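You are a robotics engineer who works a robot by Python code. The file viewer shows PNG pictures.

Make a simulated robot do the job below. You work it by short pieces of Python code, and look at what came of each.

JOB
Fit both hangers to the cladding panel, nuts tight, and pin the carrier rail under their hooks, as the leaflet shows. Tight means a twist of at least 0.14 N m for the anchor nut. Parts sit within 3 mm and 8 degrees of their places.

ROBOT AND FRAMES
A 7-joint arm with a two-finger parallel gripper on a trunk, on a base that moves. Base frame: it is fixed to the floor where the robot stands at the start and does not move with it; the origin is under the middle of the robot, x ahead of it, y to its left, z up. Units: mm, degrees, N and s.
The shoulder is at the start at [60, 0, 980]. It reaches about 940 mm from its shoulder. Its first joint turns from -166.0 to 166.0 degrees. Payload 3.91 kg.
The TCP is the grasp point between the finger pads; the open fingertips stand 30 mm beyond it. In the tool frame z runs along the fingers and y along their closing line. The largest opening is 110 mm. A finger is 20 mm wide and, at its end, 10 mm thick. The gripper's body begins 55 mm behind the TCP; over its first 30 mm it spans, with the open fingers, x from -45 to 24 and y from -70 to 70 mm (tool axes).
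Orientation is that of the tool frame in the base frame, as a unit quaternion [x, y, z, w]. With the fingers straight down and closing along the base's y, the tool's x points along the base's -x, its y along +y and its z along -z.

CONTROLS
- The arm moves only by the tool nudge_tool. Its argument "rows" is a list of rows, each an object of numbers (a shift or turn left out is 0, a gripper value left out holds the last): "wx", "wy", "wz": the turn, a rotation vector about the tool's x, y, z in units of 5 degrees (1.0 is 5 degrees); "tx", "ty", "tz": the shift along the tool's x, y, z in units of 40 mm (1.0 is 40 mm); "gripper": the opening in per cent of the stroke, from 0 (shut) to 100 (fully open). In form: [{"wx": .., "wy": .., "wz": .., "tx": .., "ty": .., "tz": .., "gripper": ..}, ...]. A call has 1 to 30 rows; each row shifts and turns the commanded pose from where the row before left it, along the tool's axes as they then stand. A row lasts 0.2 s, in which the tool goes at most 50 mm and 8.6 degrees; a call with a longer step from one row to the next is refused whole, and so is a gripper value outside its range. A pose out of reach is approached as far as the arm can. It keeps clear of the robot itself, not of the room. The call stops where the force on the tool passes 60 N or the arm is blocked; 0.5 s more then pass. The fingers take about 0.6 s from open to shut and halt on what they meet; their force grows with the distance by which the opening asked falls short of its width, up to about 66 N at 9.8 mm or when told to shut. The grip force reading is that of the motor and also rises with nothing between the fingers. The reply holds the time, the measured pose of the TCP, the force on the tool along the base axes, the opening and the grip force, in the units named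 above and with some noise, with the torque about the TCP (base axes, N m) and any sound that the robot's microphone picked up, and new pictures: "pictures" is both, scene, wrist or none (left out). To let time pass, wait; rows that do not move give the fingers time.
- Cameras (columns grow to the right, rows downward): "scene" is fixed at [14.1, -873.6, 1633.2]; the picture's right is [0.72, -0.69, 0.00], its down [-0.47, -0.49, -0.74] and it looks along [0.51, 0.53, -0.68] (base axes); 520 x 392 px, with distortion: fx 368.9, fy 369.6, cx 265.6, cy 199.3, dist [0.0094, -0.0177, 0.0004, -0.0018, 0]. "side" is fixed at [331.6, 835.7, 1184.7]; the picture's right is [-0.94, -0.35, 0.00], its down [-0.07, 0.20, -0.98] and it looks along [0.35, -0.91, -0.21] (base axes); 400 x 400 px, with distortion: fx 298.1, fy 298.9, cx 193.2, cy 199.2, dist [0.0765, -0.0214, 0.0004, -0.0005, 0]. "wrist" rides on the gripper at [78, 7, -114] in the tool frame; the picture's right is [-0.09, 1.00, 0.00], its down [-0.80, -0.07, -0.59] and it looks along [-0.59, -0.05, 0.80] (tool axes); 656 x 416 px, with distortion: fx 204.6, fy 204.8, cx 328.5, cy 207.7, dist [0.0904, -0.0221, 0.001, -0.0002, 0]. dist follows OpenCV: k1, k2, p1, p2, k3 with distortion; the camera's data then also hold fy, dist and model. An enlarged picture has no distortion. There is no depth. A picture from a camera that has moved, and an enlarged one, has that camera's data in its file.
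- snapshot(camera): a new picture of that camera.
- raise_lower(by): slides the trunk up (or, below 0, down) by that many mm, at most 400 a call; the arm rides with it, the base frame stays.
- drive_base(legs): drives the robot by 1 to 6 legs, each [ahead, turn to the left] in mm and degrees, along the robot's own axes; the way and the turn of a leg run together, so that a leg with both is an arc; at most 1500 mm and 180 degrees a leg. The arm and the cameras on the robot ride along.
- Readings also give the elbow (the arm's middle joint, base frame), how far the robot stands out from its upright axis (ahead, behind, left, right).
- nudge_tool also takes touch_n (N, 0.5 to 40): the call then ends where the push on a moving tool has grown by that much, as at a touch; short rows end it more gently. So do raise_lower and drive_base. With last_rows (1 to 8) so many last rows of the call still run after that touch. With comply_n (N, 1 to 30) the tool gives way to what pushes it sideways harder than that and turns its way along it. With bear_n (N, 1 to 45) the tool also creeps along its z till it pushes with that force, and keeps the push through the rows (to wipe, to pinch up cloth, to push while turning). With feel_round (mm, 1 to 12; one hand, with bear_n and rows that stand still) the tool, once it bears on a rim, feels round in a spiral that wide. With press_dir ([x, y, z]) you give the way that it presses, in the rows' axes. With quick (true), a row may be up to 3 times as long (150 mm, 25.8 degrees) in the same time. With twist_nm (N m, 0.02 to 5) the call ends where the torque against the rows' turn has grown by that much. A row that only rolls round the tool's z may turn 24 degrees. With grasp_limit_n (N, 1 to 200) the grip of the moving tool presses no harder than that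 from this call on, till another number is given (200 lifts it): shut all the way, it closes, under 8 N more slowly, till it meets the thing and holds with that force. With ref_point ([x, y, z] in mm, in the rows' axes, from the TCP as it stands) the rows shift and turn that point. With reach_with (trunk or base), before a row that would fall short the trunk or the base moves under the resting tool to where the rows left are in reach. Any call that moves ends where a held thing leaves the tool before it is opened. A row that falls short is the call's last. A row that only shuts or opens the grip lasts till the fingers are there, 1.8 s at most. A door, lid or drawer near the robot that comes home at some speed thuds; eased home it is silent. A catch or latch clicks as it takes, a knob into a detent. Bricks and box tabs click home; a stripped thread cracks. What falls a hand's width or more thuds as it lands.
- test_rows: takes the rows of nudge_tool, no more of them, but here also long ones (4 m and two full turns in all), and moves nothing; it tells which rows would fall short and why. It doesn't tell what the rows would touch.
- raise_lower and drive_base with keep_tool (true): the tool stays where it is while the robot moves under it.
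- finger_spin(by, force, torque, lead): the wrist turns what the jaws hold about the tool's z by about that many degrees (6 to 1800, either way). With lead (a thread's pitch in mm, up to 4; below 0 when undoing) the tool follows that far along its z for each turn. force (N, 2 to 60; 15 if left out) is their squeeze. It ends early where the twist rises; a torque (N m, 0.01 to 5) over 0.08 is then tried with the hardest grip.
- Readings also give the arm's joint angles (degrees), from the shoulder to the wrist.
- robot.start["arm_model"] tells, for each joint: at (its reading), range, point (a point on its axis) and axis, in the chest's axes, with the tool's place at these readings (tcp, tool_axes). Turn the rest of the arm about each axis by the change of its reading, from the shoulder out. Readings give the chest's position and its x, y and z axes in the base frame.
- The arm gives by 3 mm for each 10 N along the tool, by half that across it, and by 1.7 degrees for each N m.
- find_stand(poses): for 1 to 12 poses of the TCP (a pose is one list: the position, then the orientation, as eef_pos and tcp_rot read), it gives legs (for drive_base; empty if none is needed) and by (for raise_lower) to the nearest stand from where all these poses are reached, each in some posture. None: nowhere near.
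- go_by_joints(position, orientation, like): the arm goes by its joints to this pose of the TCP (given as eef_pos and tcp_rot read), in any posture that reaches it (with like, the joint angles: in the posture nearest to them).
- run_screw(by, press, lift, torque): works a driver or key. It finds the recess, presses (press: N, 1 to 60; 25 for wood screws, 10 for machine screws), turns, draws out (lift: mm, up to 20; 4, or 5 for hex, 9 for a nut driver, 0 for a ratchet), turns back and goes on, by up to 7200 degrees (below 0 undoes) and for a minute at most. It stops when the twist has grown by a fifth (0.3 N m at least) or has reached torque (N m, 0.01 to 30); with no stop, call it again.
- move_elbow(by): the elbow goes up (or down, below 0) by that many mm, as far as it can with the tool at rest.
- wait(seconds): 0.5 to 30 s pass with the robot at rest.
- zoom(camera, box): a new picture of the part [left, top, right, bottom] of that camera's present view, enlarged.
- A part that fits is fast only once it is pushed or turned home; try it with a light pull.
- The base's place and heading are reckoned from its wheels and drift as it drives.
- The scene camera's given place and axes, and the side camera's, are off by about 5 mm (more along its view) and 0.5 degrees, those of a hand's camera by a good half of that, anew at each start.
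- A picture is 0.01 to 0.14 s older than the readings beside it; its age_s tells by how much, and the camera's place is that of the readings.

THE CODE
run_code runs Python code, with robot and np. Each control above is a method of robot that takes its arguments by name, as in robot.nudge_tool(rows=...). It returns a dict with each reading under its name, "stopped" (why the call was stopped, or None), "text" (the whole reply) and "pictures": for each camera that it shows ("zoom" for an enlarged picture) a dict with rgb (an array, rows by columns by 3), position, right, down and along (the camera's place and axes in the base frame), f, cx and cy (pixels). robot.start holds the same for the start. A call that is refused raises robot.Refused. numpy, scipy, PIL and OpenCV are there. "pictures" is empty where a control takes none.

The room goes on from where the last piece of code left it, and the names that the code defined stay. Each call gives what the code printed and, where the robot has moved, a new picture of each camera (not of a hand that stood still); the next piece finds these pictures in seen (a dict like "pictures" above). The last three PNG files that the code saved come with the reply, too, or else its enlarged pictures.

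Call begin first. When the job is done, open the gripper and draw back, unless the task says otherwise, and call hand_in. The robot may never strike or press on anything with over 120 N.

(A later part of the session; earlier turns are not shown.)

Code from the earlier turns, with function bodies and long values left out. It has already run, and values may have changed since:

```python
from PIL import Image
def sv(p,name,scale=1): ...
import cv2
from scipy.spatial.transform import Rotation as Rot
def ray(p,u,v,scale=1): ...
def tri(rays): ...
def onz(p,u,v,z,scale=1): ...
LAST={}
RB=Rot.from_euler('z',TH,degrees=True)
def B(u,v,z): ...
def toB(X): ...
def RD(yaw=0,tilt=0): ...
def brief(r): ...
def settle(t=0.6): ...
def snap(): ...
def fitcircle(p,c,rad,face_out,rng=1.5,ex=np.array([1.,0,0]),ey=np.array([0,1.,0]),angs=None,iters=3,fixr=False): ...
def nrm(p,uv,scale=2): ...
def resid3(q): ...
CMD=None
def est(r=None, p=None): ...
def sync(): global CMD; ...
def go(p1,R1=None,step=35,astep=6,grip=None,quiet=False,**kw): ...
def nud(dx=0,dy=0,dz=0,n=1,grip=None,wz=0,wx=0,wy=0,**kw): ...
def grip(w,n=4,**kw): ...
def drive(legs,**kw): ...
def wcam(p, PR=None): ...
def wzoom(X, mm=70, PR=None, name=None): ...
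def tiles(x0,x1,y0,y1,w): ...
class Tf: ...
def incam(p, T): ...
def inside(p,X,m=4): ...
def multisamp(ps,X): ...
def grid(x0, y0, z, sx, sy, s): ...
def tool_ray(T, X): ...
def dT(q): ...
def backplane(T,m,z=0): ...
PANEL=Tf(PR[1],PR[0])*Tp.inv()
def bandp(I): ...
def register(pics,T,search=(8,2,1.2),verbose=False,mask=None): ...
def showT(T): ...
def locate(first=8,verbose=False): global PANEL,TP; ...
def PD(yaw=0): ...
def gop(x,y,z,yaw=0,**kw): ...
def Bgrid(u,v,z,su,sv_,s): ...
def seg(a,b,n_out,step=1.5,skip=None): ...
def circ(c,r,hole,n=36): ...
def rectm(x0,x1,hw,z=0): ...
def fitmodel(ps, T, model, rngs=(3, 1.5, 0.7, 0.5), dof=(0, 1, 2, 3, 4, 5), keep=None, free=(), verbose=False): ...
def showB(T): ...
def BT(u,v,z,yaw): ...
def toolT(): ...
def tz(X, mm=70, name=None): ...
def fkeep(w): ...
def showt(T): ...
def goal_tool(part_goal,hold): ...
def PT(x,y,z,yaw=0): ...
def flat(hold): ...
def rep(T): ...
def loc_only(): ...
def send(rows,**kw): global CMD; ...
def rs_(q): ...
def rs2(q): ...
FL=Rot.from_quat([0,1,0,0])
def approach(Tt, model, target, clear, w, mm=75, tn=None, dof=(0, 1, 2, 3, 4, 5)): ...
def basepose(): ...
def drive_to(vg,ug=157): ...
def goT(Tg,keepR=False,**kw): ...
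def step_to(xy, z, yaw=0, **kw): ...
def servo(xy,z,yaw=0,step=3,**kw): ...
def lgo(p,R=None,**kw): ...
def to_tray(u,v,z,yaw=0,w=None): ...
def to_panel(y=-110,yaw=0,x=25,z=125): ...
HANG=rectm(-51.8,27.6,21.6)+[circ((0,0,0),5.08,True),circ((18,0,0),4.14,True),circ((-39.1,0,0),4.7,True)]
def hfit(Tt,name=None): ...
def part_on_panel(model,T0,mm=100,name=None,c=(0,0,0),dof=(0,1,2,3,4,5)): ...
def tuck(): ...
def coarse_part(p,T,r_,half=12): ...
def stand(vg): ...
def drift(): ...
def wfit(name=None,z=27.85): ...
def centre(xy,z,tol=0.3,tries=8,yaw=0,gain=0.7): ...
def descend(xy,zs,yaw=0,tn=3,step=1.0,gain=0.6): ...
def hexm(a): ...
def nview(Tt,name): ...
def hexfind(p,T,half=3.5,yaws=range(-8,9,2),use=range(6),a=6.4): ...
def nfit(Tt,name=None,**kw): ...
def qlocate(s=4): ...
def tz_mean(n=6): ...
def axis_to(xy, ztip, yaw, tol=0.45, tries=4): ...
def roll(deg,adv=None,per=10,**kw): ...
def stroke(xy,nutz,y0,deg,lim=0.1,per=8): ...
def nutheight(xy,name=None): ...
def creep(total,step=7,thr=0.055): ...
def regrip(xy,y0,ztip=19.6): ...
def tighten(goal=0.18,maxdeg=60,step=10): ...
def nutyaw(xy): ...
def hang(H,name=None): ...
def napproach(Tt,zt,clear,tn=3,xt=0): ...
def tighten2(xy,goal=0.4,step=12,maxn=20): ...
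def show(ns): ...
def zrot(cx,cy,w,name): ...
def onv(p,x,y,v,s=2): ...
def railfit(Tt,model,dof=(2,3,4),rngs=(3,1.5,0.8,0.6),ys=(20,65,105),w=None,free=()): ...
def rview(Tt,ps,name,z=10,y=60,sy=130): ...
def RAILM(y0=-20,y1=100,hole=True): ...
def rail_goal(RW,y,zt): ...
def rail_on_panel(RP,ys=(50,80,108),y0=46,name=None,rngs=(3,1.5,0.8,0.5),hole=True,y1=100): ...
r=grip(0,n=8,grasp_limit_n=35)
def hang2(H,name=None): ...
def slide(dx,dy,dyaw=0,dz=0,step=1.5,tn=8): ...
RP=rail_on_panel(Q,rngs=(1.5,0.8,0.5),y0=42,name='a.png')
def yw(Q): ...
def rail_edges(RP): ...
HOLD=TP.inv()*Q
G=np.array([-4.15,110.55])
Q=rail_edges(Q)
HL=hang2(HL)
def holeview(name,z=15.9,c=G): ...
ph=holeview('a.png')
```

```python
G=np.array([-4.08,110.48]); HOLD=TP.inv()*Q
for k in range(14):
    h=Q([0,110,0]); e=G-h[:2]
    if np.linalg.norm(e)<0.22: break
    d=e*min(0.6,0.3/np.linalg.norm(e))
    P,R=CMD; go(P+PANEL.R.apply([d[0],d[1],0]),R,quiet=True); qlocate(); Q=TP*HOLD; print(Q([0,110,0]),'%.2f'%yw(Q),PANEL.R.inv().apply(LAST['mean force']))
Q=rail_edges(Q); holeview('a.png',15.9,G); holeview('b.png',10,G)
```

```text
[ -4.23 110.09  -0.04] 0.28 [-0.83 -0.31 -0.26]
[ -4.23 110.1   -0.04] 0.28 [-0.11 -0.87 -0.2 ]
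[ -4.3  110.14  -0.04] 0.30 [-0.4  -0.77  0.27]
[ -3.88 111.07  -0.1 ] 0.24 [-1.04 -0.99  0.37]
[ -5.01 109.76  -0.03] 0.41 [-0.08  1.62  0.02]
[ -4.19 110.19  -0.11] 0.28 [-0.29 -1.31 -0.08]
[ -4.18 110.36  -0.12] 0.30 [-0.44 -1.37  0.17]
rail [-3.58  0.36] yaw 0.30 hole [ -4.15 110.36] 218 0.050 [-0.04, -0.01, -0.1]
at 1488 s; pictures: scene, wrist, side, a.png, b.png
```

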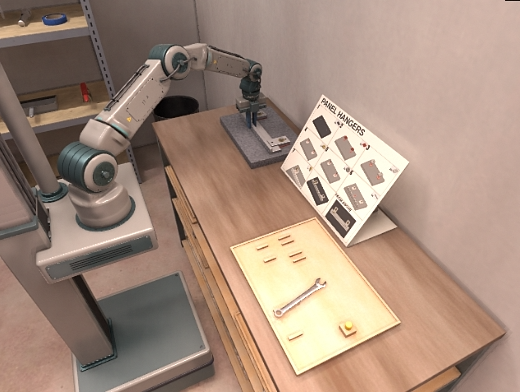

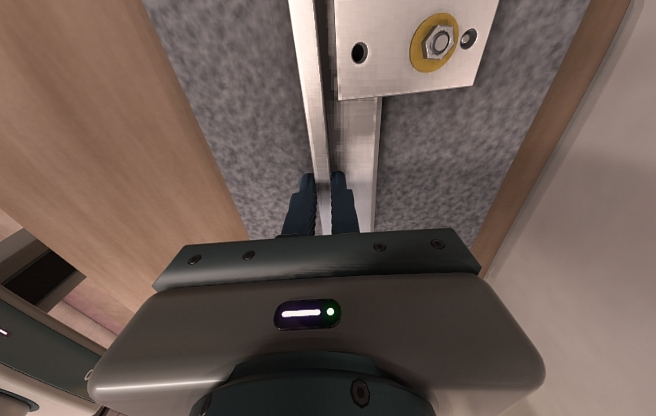

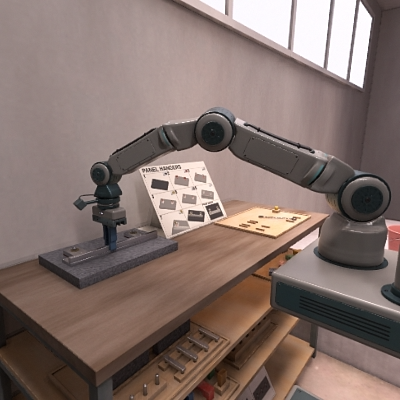

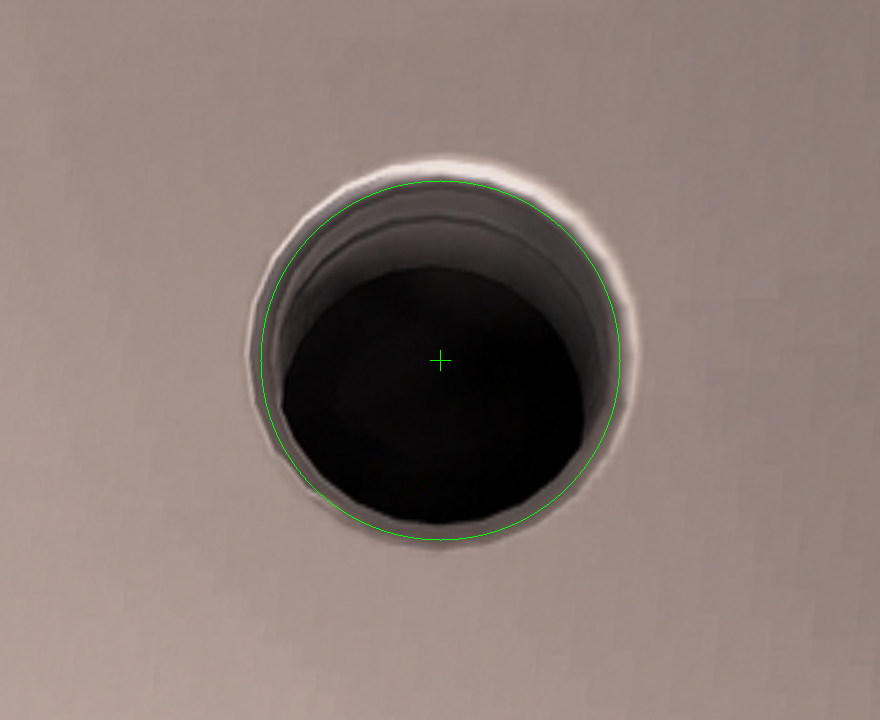

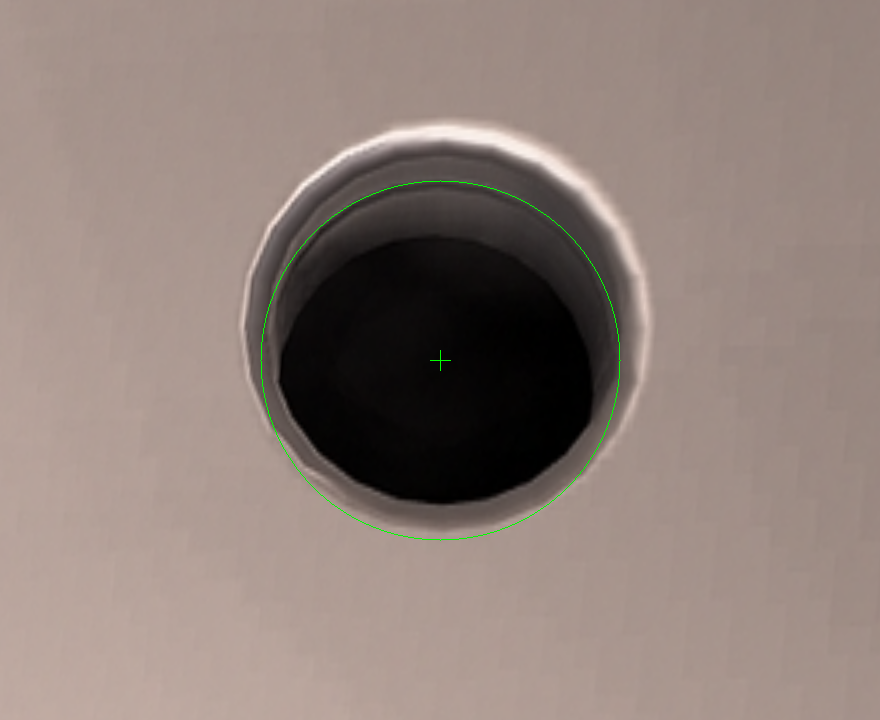

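```python
grip(26,n=7); qlocate(); Q=rail_edges(Q)
P,R=CMD; go(P+[0,0,30],step=8,quiet=True); gop(-15,28,72,-90,quiet=True); qlocate(); Q=rail_edges(Q); RP=Q; holeview('a.png',15.9,G)
gop(-15,-50,130,-90,quiet=True); qlocate(8); sv(snap(),'b.png',2)
```

```text
rail [-3.6   0.36] yaw 0.32 hole [ -4.22 110.36] 216 0.049 [-0.03, -0.01, -0.05]
rail [-3.58  0.36] yaw 0.33 hole [ -4.23 110.36] 206 0.040 [0.01, 0.01, -0.24]
at 1494 s; pictures: scene, wrist, side, a.png, b.png
```

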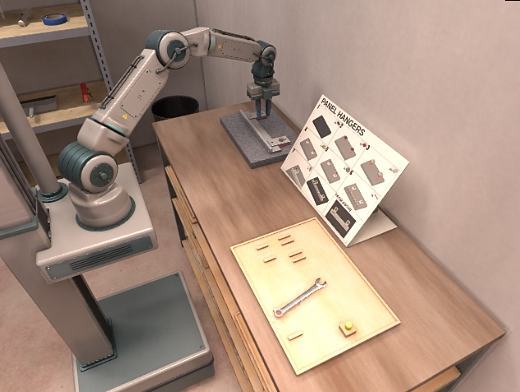

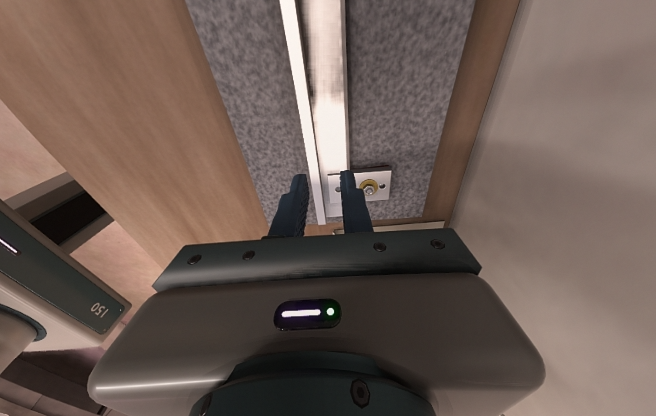

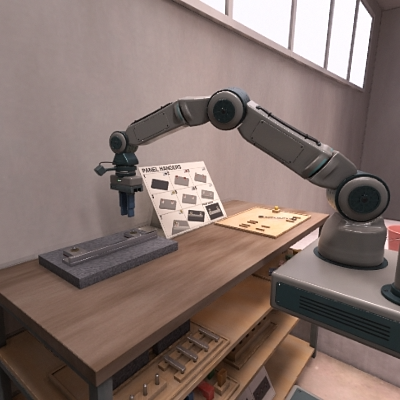

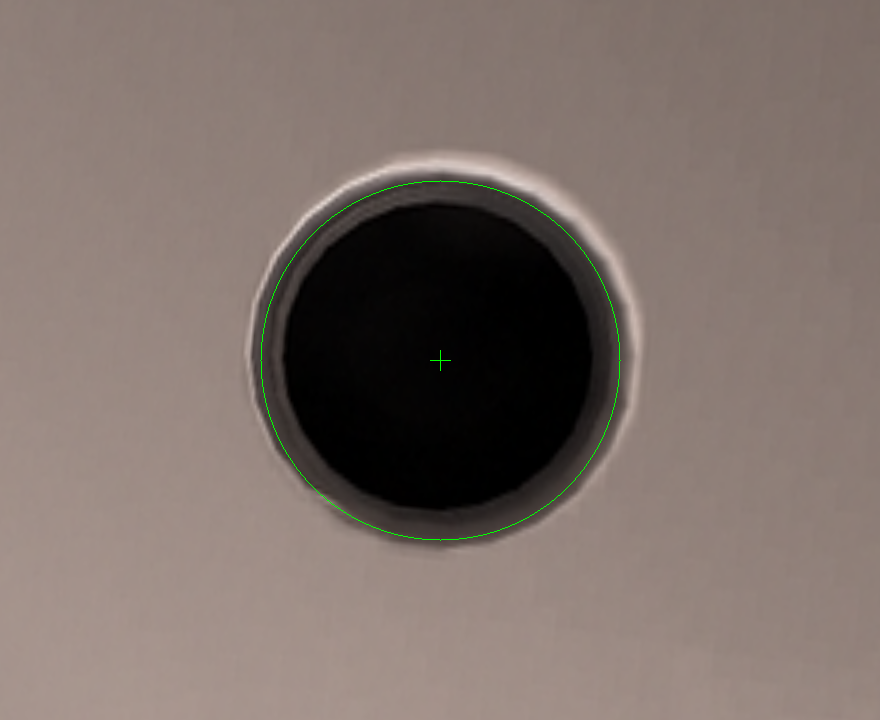

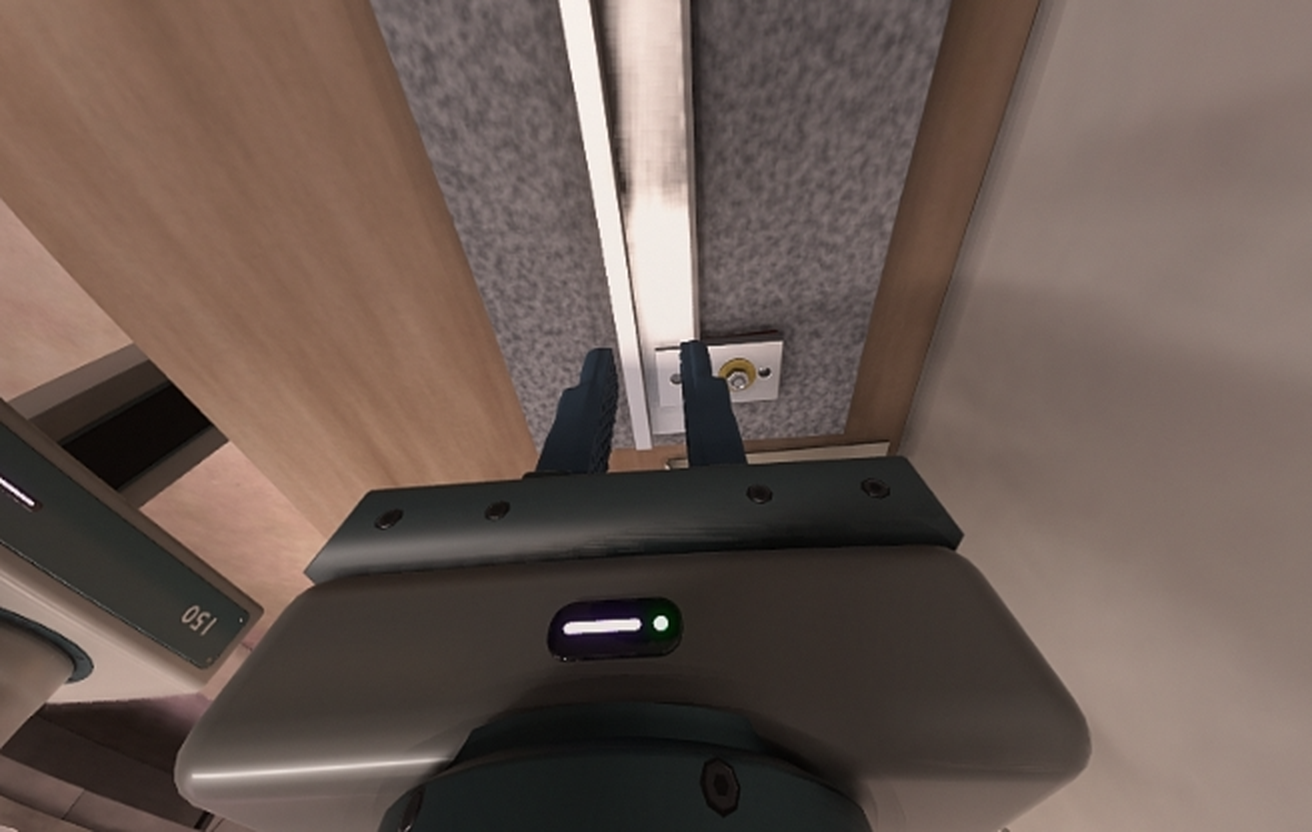

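```python
P=toB(CMD[0]); lgo(B(P[0],P[1],985)); lgo(B(640,230,990),RD(-45)); lgo(B(600,180,995),RD(0))
stand(-60); D=drift()[:2]; print(D, basepose()); brief(LAST)
```

```text
base [39.41 72.55] -91.4 None
base [ 42.03 -48.09] 1.2 None
base [117.89 -48.04] -0.1 None
stand (array([121.81, -48.74]), np.float64(-0.009582278719431514))
[-27.01  12.12] (array([121.81, -48.74]), np.float64(-0.009582278719431514))
t 1512.2 uvz [ 560.04  -48.82 1001.2 ] yaw -0.2 z [0.0, 0.0, -1.0] F [ 0.7   0.44 -0.5 ] T [ 0.01  0.03 -0.03] w 25.8 gf 0.1 | stop: None
at 1512 s; pictures: scene, wrist, side
```

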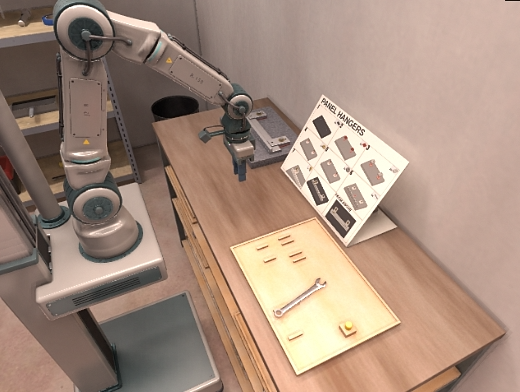

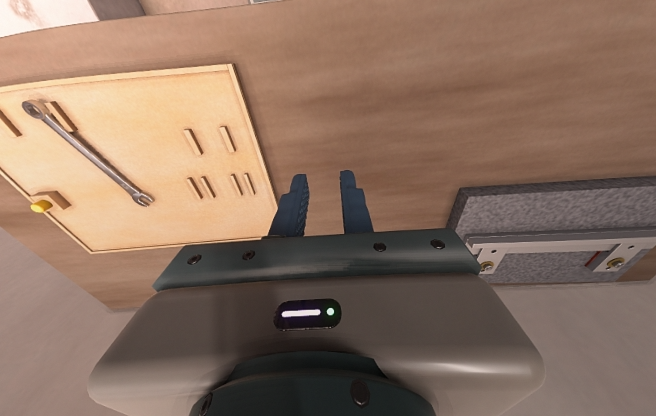

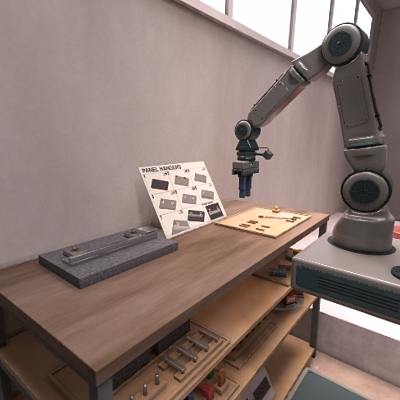

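```python
lgo(B(600,-300,985),RD(0),grip=36/1.1); lgo(B(669+D[0],-521+D[1],900),RD(0)); settle(0.6); brief(LAST)
PRa=est(); pa=wzoom(B(669+D[0],-521+D[1],830),70,PRa,'a.png')
lgo(B(669+D[0]+70,-521+D[1]-8,890),RD(0)); settle(0.6); brief(LAST)
PRb=est(); pb=wzoom(B(669+D[0],-521+D[1],830),70,PRb,'b.png')
```

```text
t 1516.8 uvz [ 642.45 -507.87  900.1 ] yaw 0.3 z [0.004, 0.003, -1.0] F [ 0.07 -0.45 -0.17] T [0.01 0.   0.01] w 35.9 gf 0.0 | stop: None
t 1518.4 uvz [ 712.81 -518.19  889.6 ] yaw -0.1 z [-0.002, -0.002, -1.0] F [ 0.31 -0.2   0.11] T [ 0.01 -0.01 -0.01] w 35.9 gf 0.1 | stop: None
at 1518 s; pictures: scene, wrist, side, a.png, b.png
```

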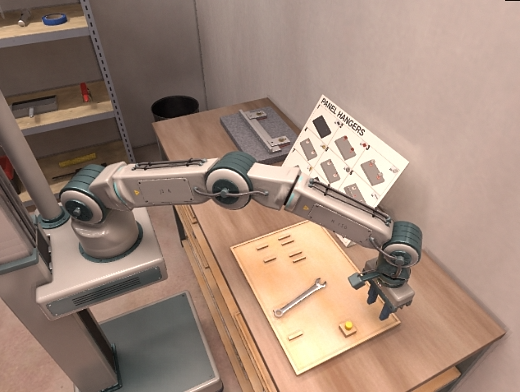

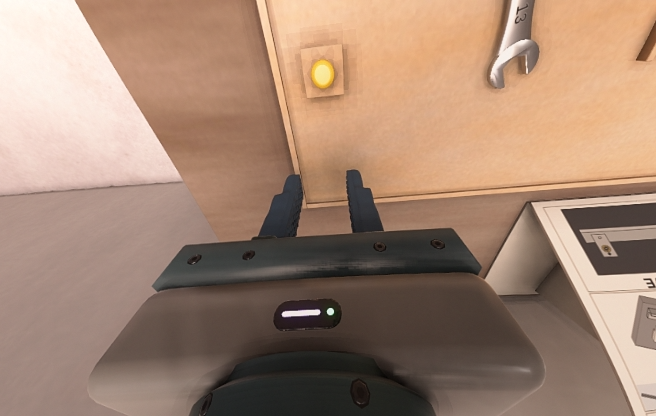

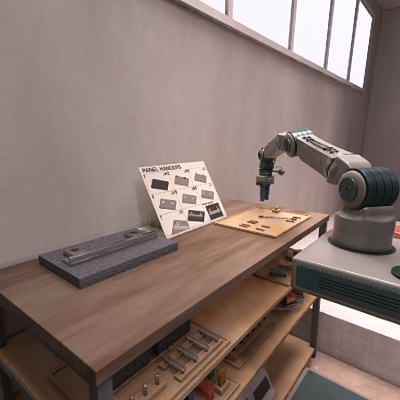

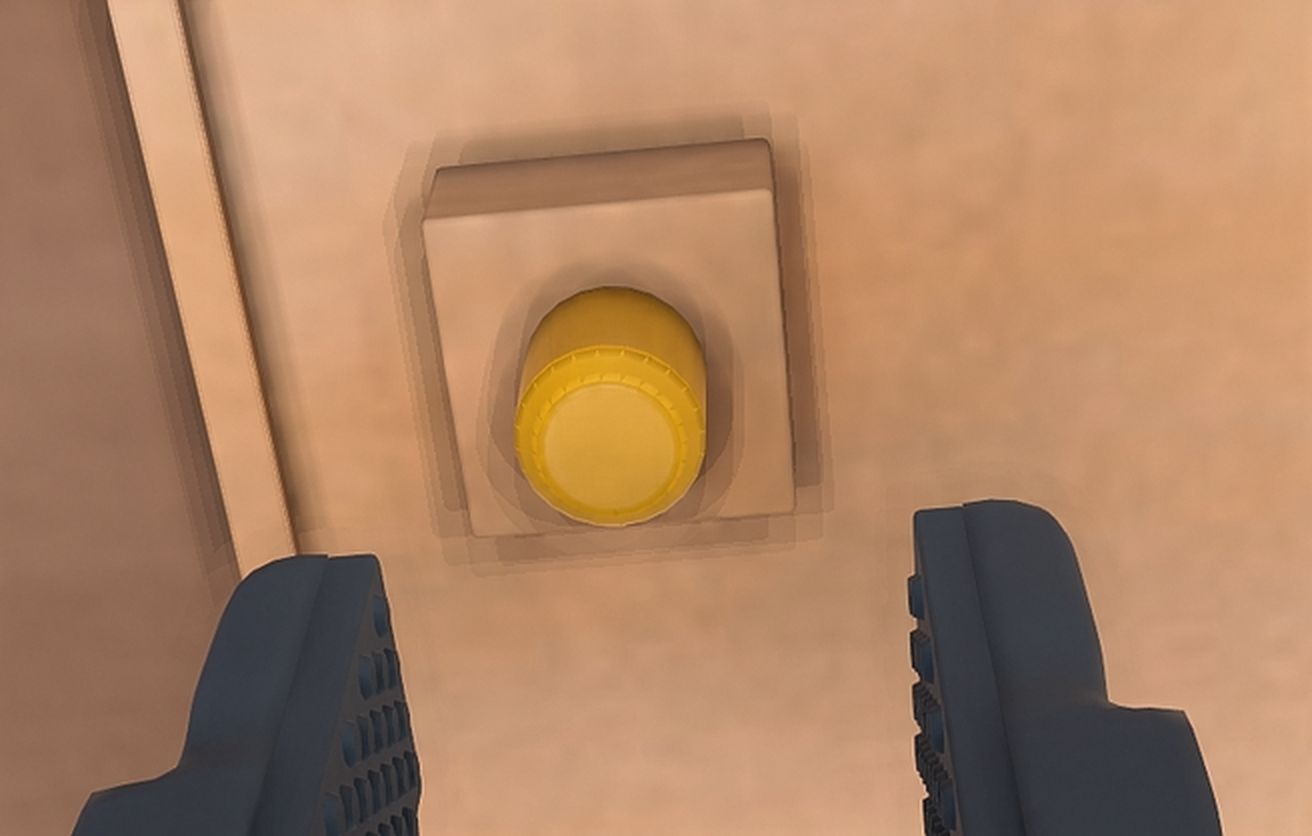

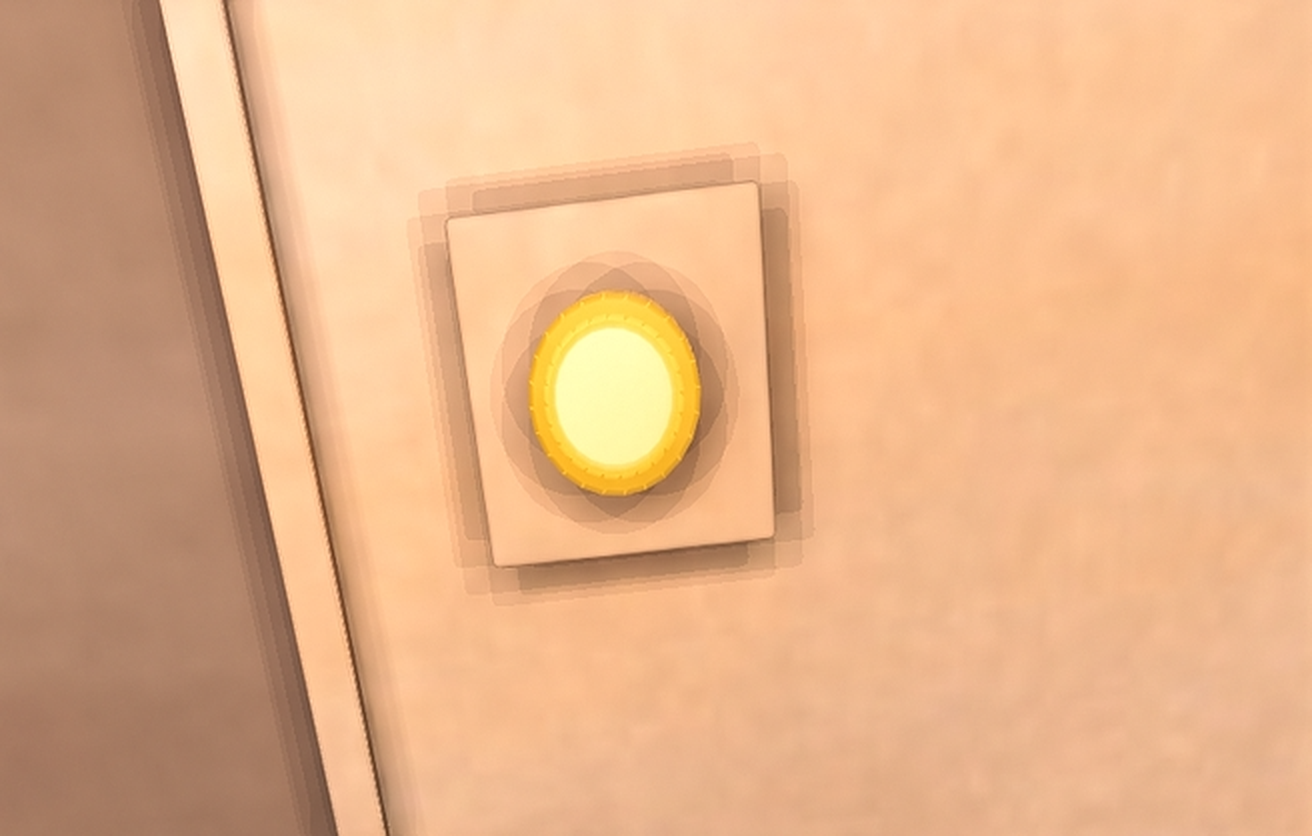

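```python
def T2(a,b): 
    X,e=tri([ray(pa,*a,2),ray(pb,*b,2)]); return toB(X),e
print('top',T2((610,448),(614,396))); print('ring',T2((610,436),(615,393)))
for a,b in zip([(424,219),(773,189),(794,512),(473,535)],[(447,218),(758,182),(774,537),(495,567)]): print(T2(a,b))
print(toB(onz(pa,436,168,809,2)),toB(onz(pa,768,139,809,2)))
c,_=T2((610,436),(615,393))
cc,rad,e=fitcircle(pb,B(*c),8,True); print(toB(cc),rad,e)
o,d=ray(pa,610,287,2); o=toB(o); d=RB.inv().apply(d); print('head foot',o+d*((c[0]-rad-o[0])/d[0]))
```

```text
top (array([ 640.34, -512.44,  839.62]), [0.12, 0.12])
ring (array([ 640.24, -512.45,  837.5 ]), [0.06, 0.06])
(array([ 625.7 , -527.17,  823.49]), [0.15, 0.15])
(array([ 625.68, -497.69,  823.23]), [0.11, 0.11])
(array([ 655.34, -497.69,  823.33]), [0.05, 0.05])
(array([ 655.58, -527.3 ,  822.57]), [0.09, 0.09])
[ 626.16 -527.42  809.  ] [ 626.04 -497.72  809.  ]
[ 640.46 -512.58  837.5 ] 7.992753696832384 0.05776010643642859
head foot [ 632.25 -511.93  825.16]
at 1518 s; pictures: none, as the robot has not moved
```

```python
def arc(c,r,a0,a1,n=24):
    return [(np.array(c,float)+r*np.array([np.cos(a),np.sin(a),0]),np.array([np.cos(a),np.sin(a),0])) for a in np.radians(np.linspace(a0,a1,n))]
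PINM=[arc((0,0,0),8,-80,80),arc((0,0,-12.3),8,110,250)]
PW=BT(640.4,-512.5,837.5,0)
lgo(B(640.4,-512.5,885),RD(0),grip=28/1.1); settle(0.6)
Tt=toolT().inv()*PW; Tt,i=fitmodel(tz(Tt.t,45),Tt,PINM,keep=fkeep(28),dof=(3,4)); print(showt(Tt),i)
Tt=approach(Tt,PINM,(0,-0.2,18.5),(20,8),28,mm=45,dof=(3,4))
T3,i=fitmodel(tz(Tt.t,45,'a.png'),Tt,PINM,keep=fkeep(28),dof=(3,4),free=(1,),rngs=(1,0.6)); print(showt(T3),i); brief(LAST)
```

```text
xyz [ 0.44 -1.12 48.49] ypr [ 0.03 -0.06  0.05] {'n': 48, 'med': 0.05581593389724439, 'off': array([0., 0.]), 'grp': [0.02, 0.01]}
xyz [-0.11 -0.46 38.5 ] ypr [0. 0. 0.] n 48 e 0.065 Fz 0.18
xyz [-0.98 -0.61 26.5 ] ypr [0. 0. 0.] n 48 e 0.074 Fz -0.06
xyz [-0.91 -0.61 26.5 ] ypr [0. 0. 0.] {'n': 48, 'med': 0.06595808569285624, 'off': array([ 0.  , -0.08]), 'grp': [0.03, -0.01]}
t 1522.4 uvz [ 640.59 -513.03  863.2 ] yaw -0.1 z [-0.002, -0.0, -1.0] F [-0.4   0.12 -0.06] T [-0.03 -0.03 -0.01] w 28.0 gf 0.1 | stop: None
at 1522 s; pictures: scene, wrist, side, a.png
```

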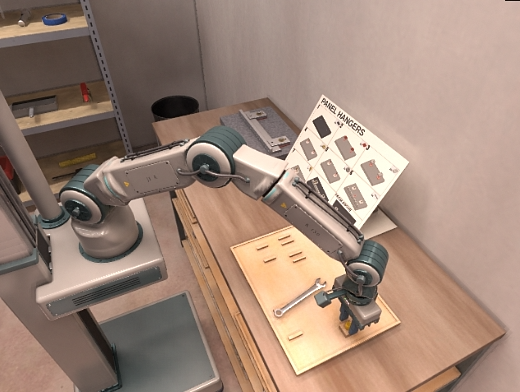

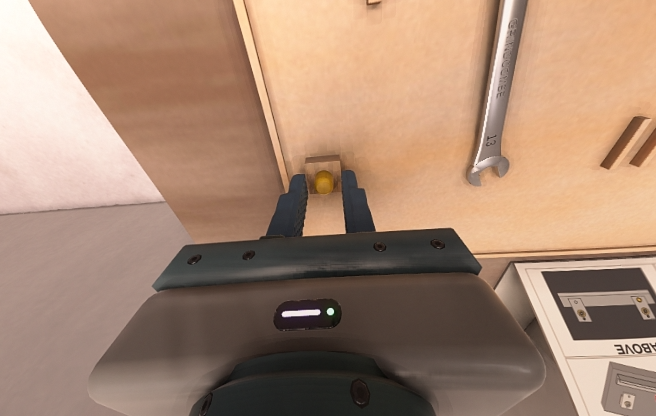

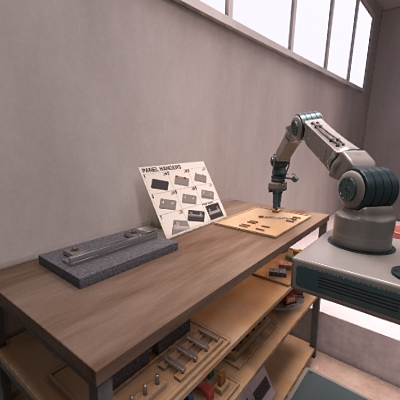

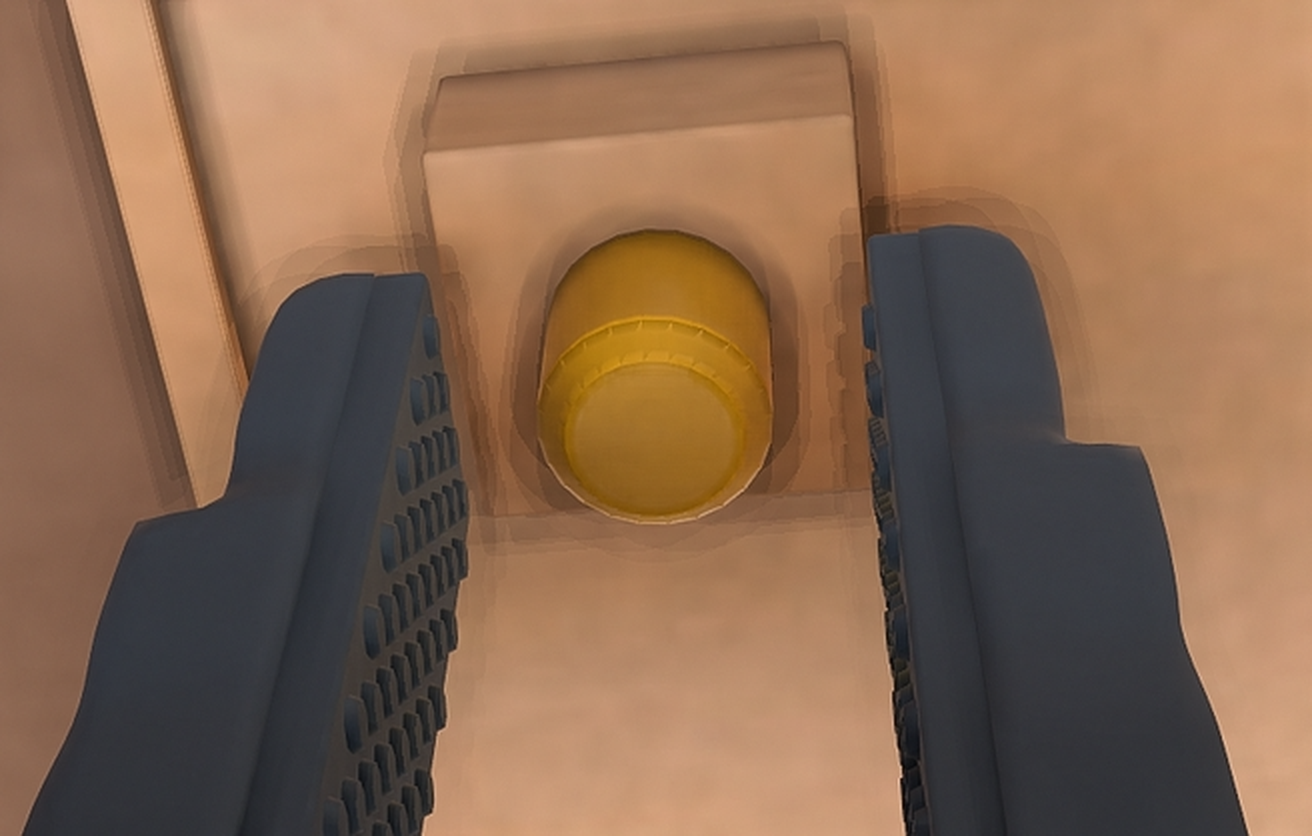

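```python
Tt=approach(Tt,PINM,(0,-0.2,18.5),(2,0),28,mm=45,dof=(3,4))
grip(21,n=4,grasp_limit_n=12); r=grip(0,n=8); brief(r); r=grip(0,n=4,grasp_limit_n=25); brief(r)
Tt,i=fitmodel(tz(Tt.t,40,'a.png'),Tt,PINM,keep=fkeep(16),dof=(3,4),rngs=(3,1.5,0.7)); print(showt(Tt),i)
P,R=CMD
for dz in (4,9,15,24):
    r=go(P+[0,0,dz],R,step=2,quiet=True); print(dz,r['wrist_force'],r['grip_width'])
    if np.linalg.norm(r['wrist_force'])>8: break
settle(0.6); brief(LAST)
Tt,i=fitmodel(tz(Tt.t,40),Tt,PINM,keep=fkeep(16),dof=(3,4),rngs=(2,1,0.7)); print(showt(Tt),i)
pp=tz(Tt([0,0,-12]),40,'b.png')
```

```text
xyz [-0.24  0.09 20.5 ] ypr [0. 0. 0.] n 48 e 0.055 Fz 0.11
xyz [ 0.13 -0.77 18.5 ] ypr [0. 0. 0.] n 48 e 0.071 Fz 0.11
t 1528.3 uvz [ 642.96 -512.24  854.9 ] yaw -0.1 z [-0.002, -0.0, -1.0] F [-0.14  0.16 -0.18] T [ 0.01 -0.04 -0.01] w 14.8 gf 17.3 | stop: None
t 1529.8 uvz [ 642.52 -512.49  854.4 ] yaw -0.0 z [-0.002, -0.0, -1.0] F [ 0.11 -0.13 -0.05] T [ 0.01  0.   -0.01] w 14.6 gf 19.4 | stop: None
xyz [-0.36  0.03 18.5 ] ypr [0. 0. 0.] {'n': 31, 'med': 0.23303999388789226, 'off': array([0., 0.]), 'grp': [-0.07, -0.31]}
4 [-0.2, -0.5, -1.2] 14.6
9 [0.1, 0.2, 0.2] 14.6
15 [0.6, 0.0, 0.0] 14.6
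24 [-0.7, 0.2, -0.8] 14.6
t 1534.5 uvz [ 640.59 -513.34  879.  ] yaw -0.0 z [0.0, -0.002, -1.0] F [ 0.12 -0.12 -0.12] T [ 0.01 -0.01  0.02] w 14.6 gf 19.6 | stop: None
xyz [-0.26 -0.22 18.5 ] ypr [0. 0. 0.] {'n': 29, 'med': 0.03936903718706324, 'off': array([0., 0.]), 'grp': [-0.07, -0.02]}
at 1535 s; pictures: scene, wrist, side, a.png, b.png
```

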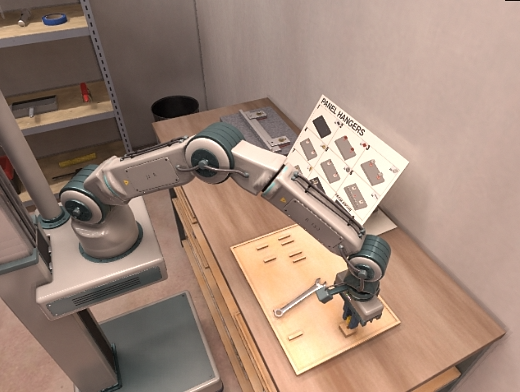

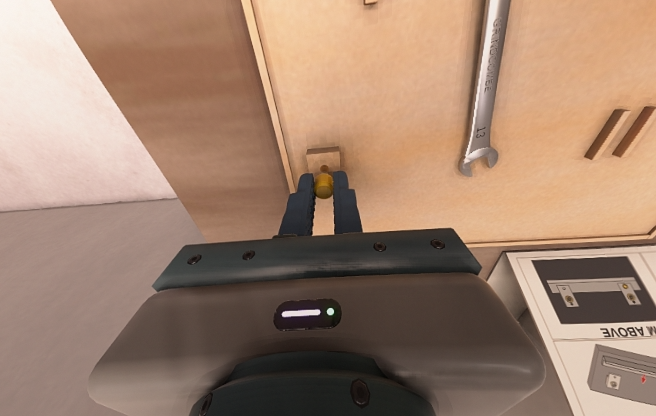

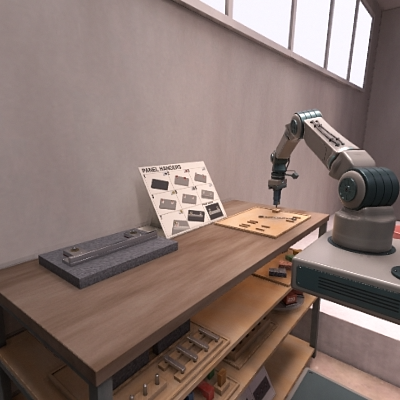

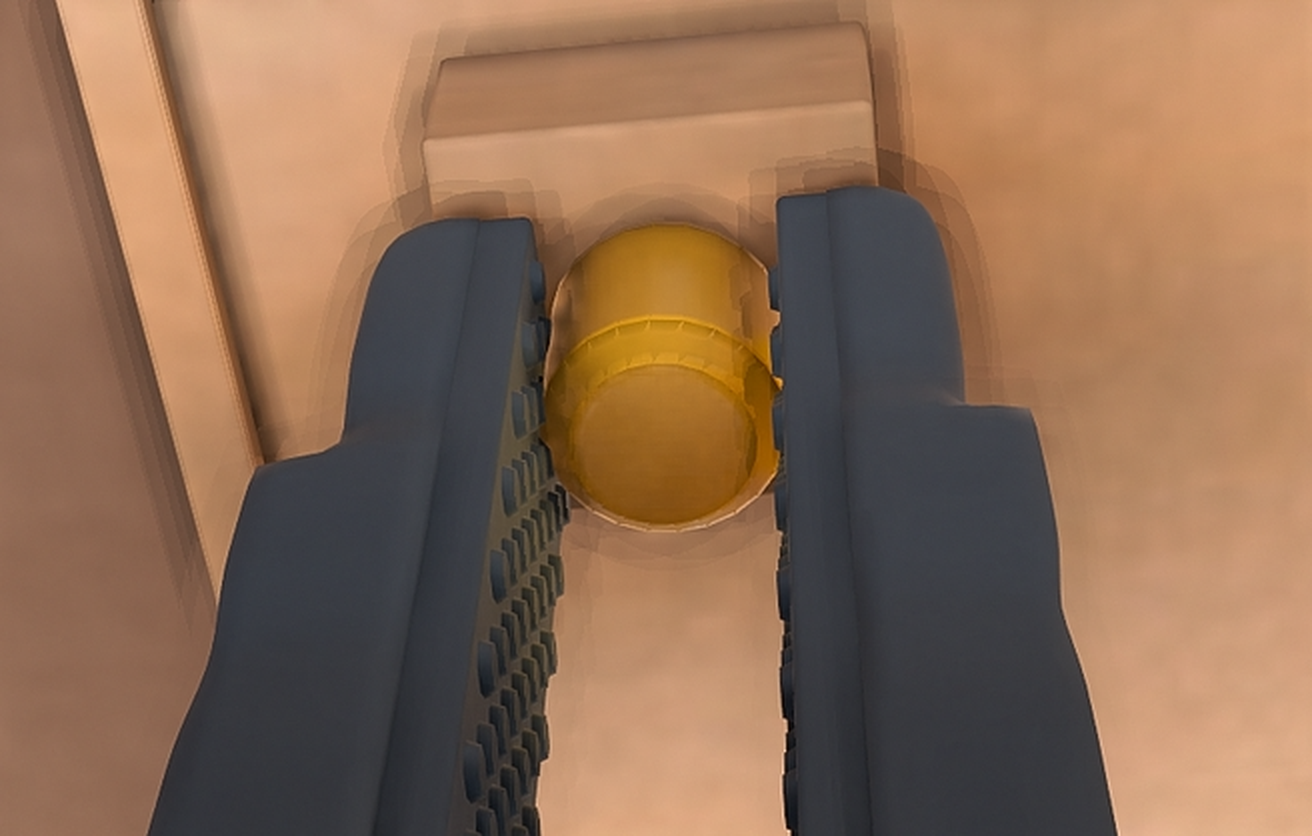

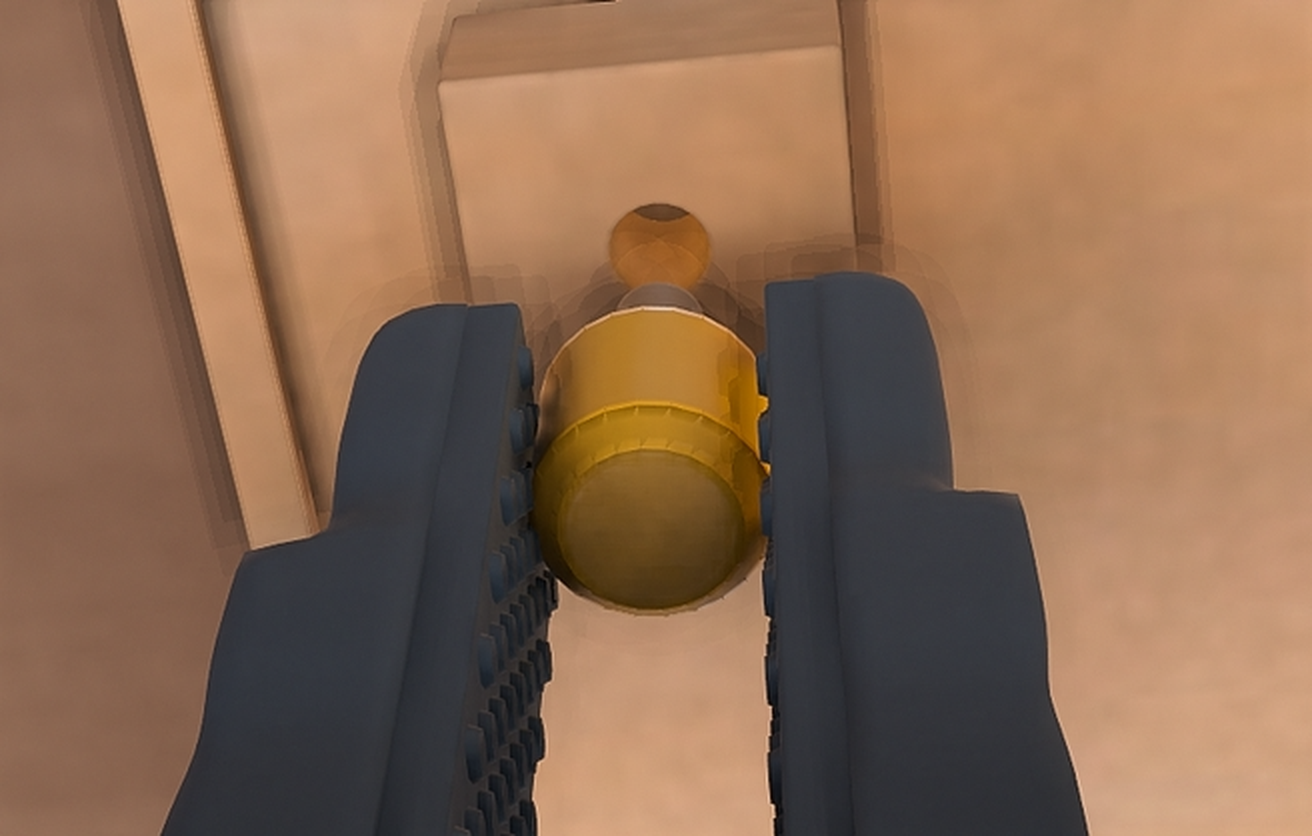

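```python
HOLD=Tt
o,d=ray(pp,659,284,2)
for rr in (3,3.5): print(rr,o+d*((Tt.t[0]+rr-o[0])/d[0]))
for px in ((621,305),(699,305)):
    o,d=ray(pp,*px,2); print(o+d*((43.5-o[2])/d[2]))
P=toB(CMD[0]); lgo(B(P[0],P[1],950)); lgo(B(600,-300,990),RD(0))
stand(245); brief(LAST)
Tt,i=fitmodel(tz(HOLD.t,40),HOLD,PINM,keep=fkeep(16),dof=(3,4),rngs=(2,1,0.7)); print(showt(Tt),i)
```

```text
3 [ 2.74  0.06 44.79]
3.5 [ 3.24  0.13 43.76]
[ 1.94 -2.78 43.5 ]
[ 1.44  2.88 43.5 ]
base [ 42.95 -46.73] 91.7 None
base [ 36.43 265.26] -1.0 None
base [122.86 260.81] 0.0 None
stand (array([124.09, 263.75]), np.float64(0.07557320899624997))
t 1552.2 uvz [ 567.47  262.12 1001.3 ] yaw -0.2 z [-0.002, 0.002, -1.0] F [ 0.22 -0.35  0.9 ] T [ 0.02 -0.02 -0.02] w 14.6 gf 19.4 | stop: None
xyz [-0.23 -0.25 18.5 ] ypr [0. 0. 0.] {'n': 29, 'med': 0.05164947824956632, 'off': array([0., 0.]), 'grp': [-0.07, -0.03]}
at 1552 s; pictures: scene, wrist, side, 4112_zoom.png
```

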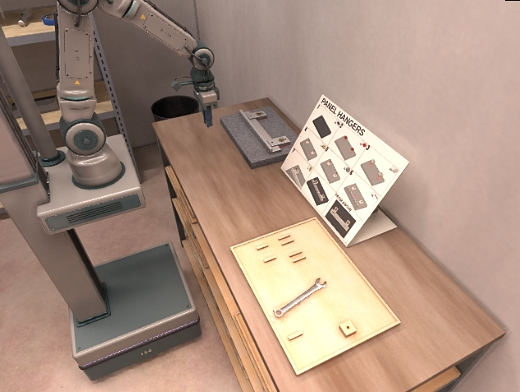

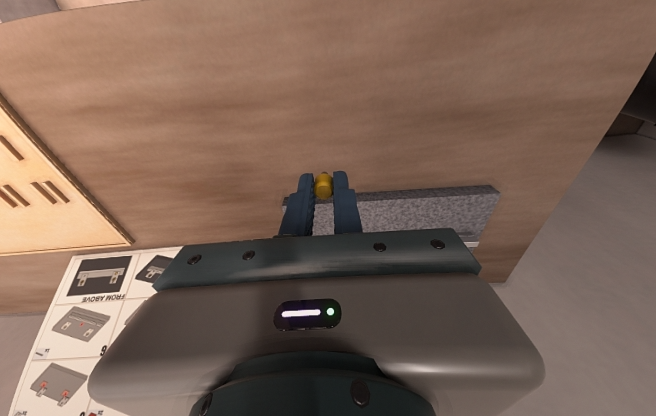

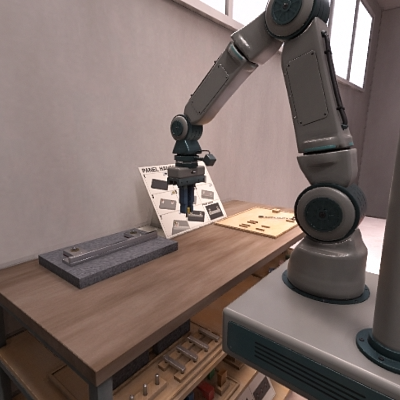

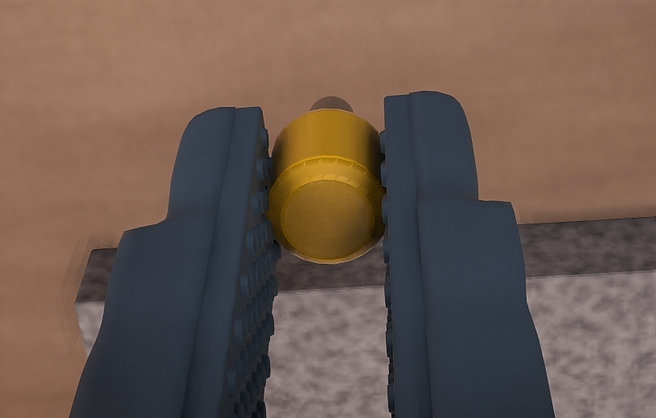

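```python
PINH=Tt
g=toB(PANEL([-4,110,0])); lgo(B(680,380,985),RD(0)); lgo(PANEL([-4,110,125]),PANEL.R*PD(0)); brief(LAST)
T=locate(18); T=locate(4)
HOLD=Tf(FL,[-0.25,-0.05,46.5])
Q=servo(G,40,step=10); Q=servo(G,26,step=4)
HL=hang2(HL); Qr=rail_edges(RP) if False else None
tz(TP.inv()([G[0],G[1],18]),50,'a.png')
```

```text
t 1555.1 uvz [809.13 458.54 957.  ] yaw -0.8 z [0.001, 0.006, -1.0] F [-0.09  0.28  0.4 ] T [-0.01  0.01 -0.04] w 14.6 gf 19.5 | stop: None
tool in panel: pos [ -1.33 111.36 127.88] yaw 0.43 z-axis [3.34 7.5 ] mrad n 370 e 0.012 | corr [4.3  2.77 2.06]
tool in panel: pos [ -1.41 111.33 127.8 ] yaw 0.44 z-axis [3.17 7.37] mrad n 369 e 0.012 | corr [-0.08 -0.04 -0.07]
tool in panel: pos [ -4.24 111.17  84.28] yaw -0.06 z-axis [-0.33 -0.68] mrad n 255 e 0.012 | corr [ 0.09  0.64 -2.22]
   part in panel [ -4.   111.09  37.78] yaw -0.06 F [-0.34 -0.   -0.2 ]
tool in panel: pos [ -4.32 110.55  72.07] yaw -0.06 z-axis [-0.39 -0.81] mrad n 227 e 0.010 | corr [-0.   -0.01 -0.43]
   part in panel [ -4.08 110.46  25.57] yaw -0.06 F [-0.04 -0.39  0.05]
hanger [ 34.83 110.35] yaw -0.35 pin hole [ -4.27 110.59] e 0.09 103
at 1559 s; pictures: scene, wrist, side, a.png
```

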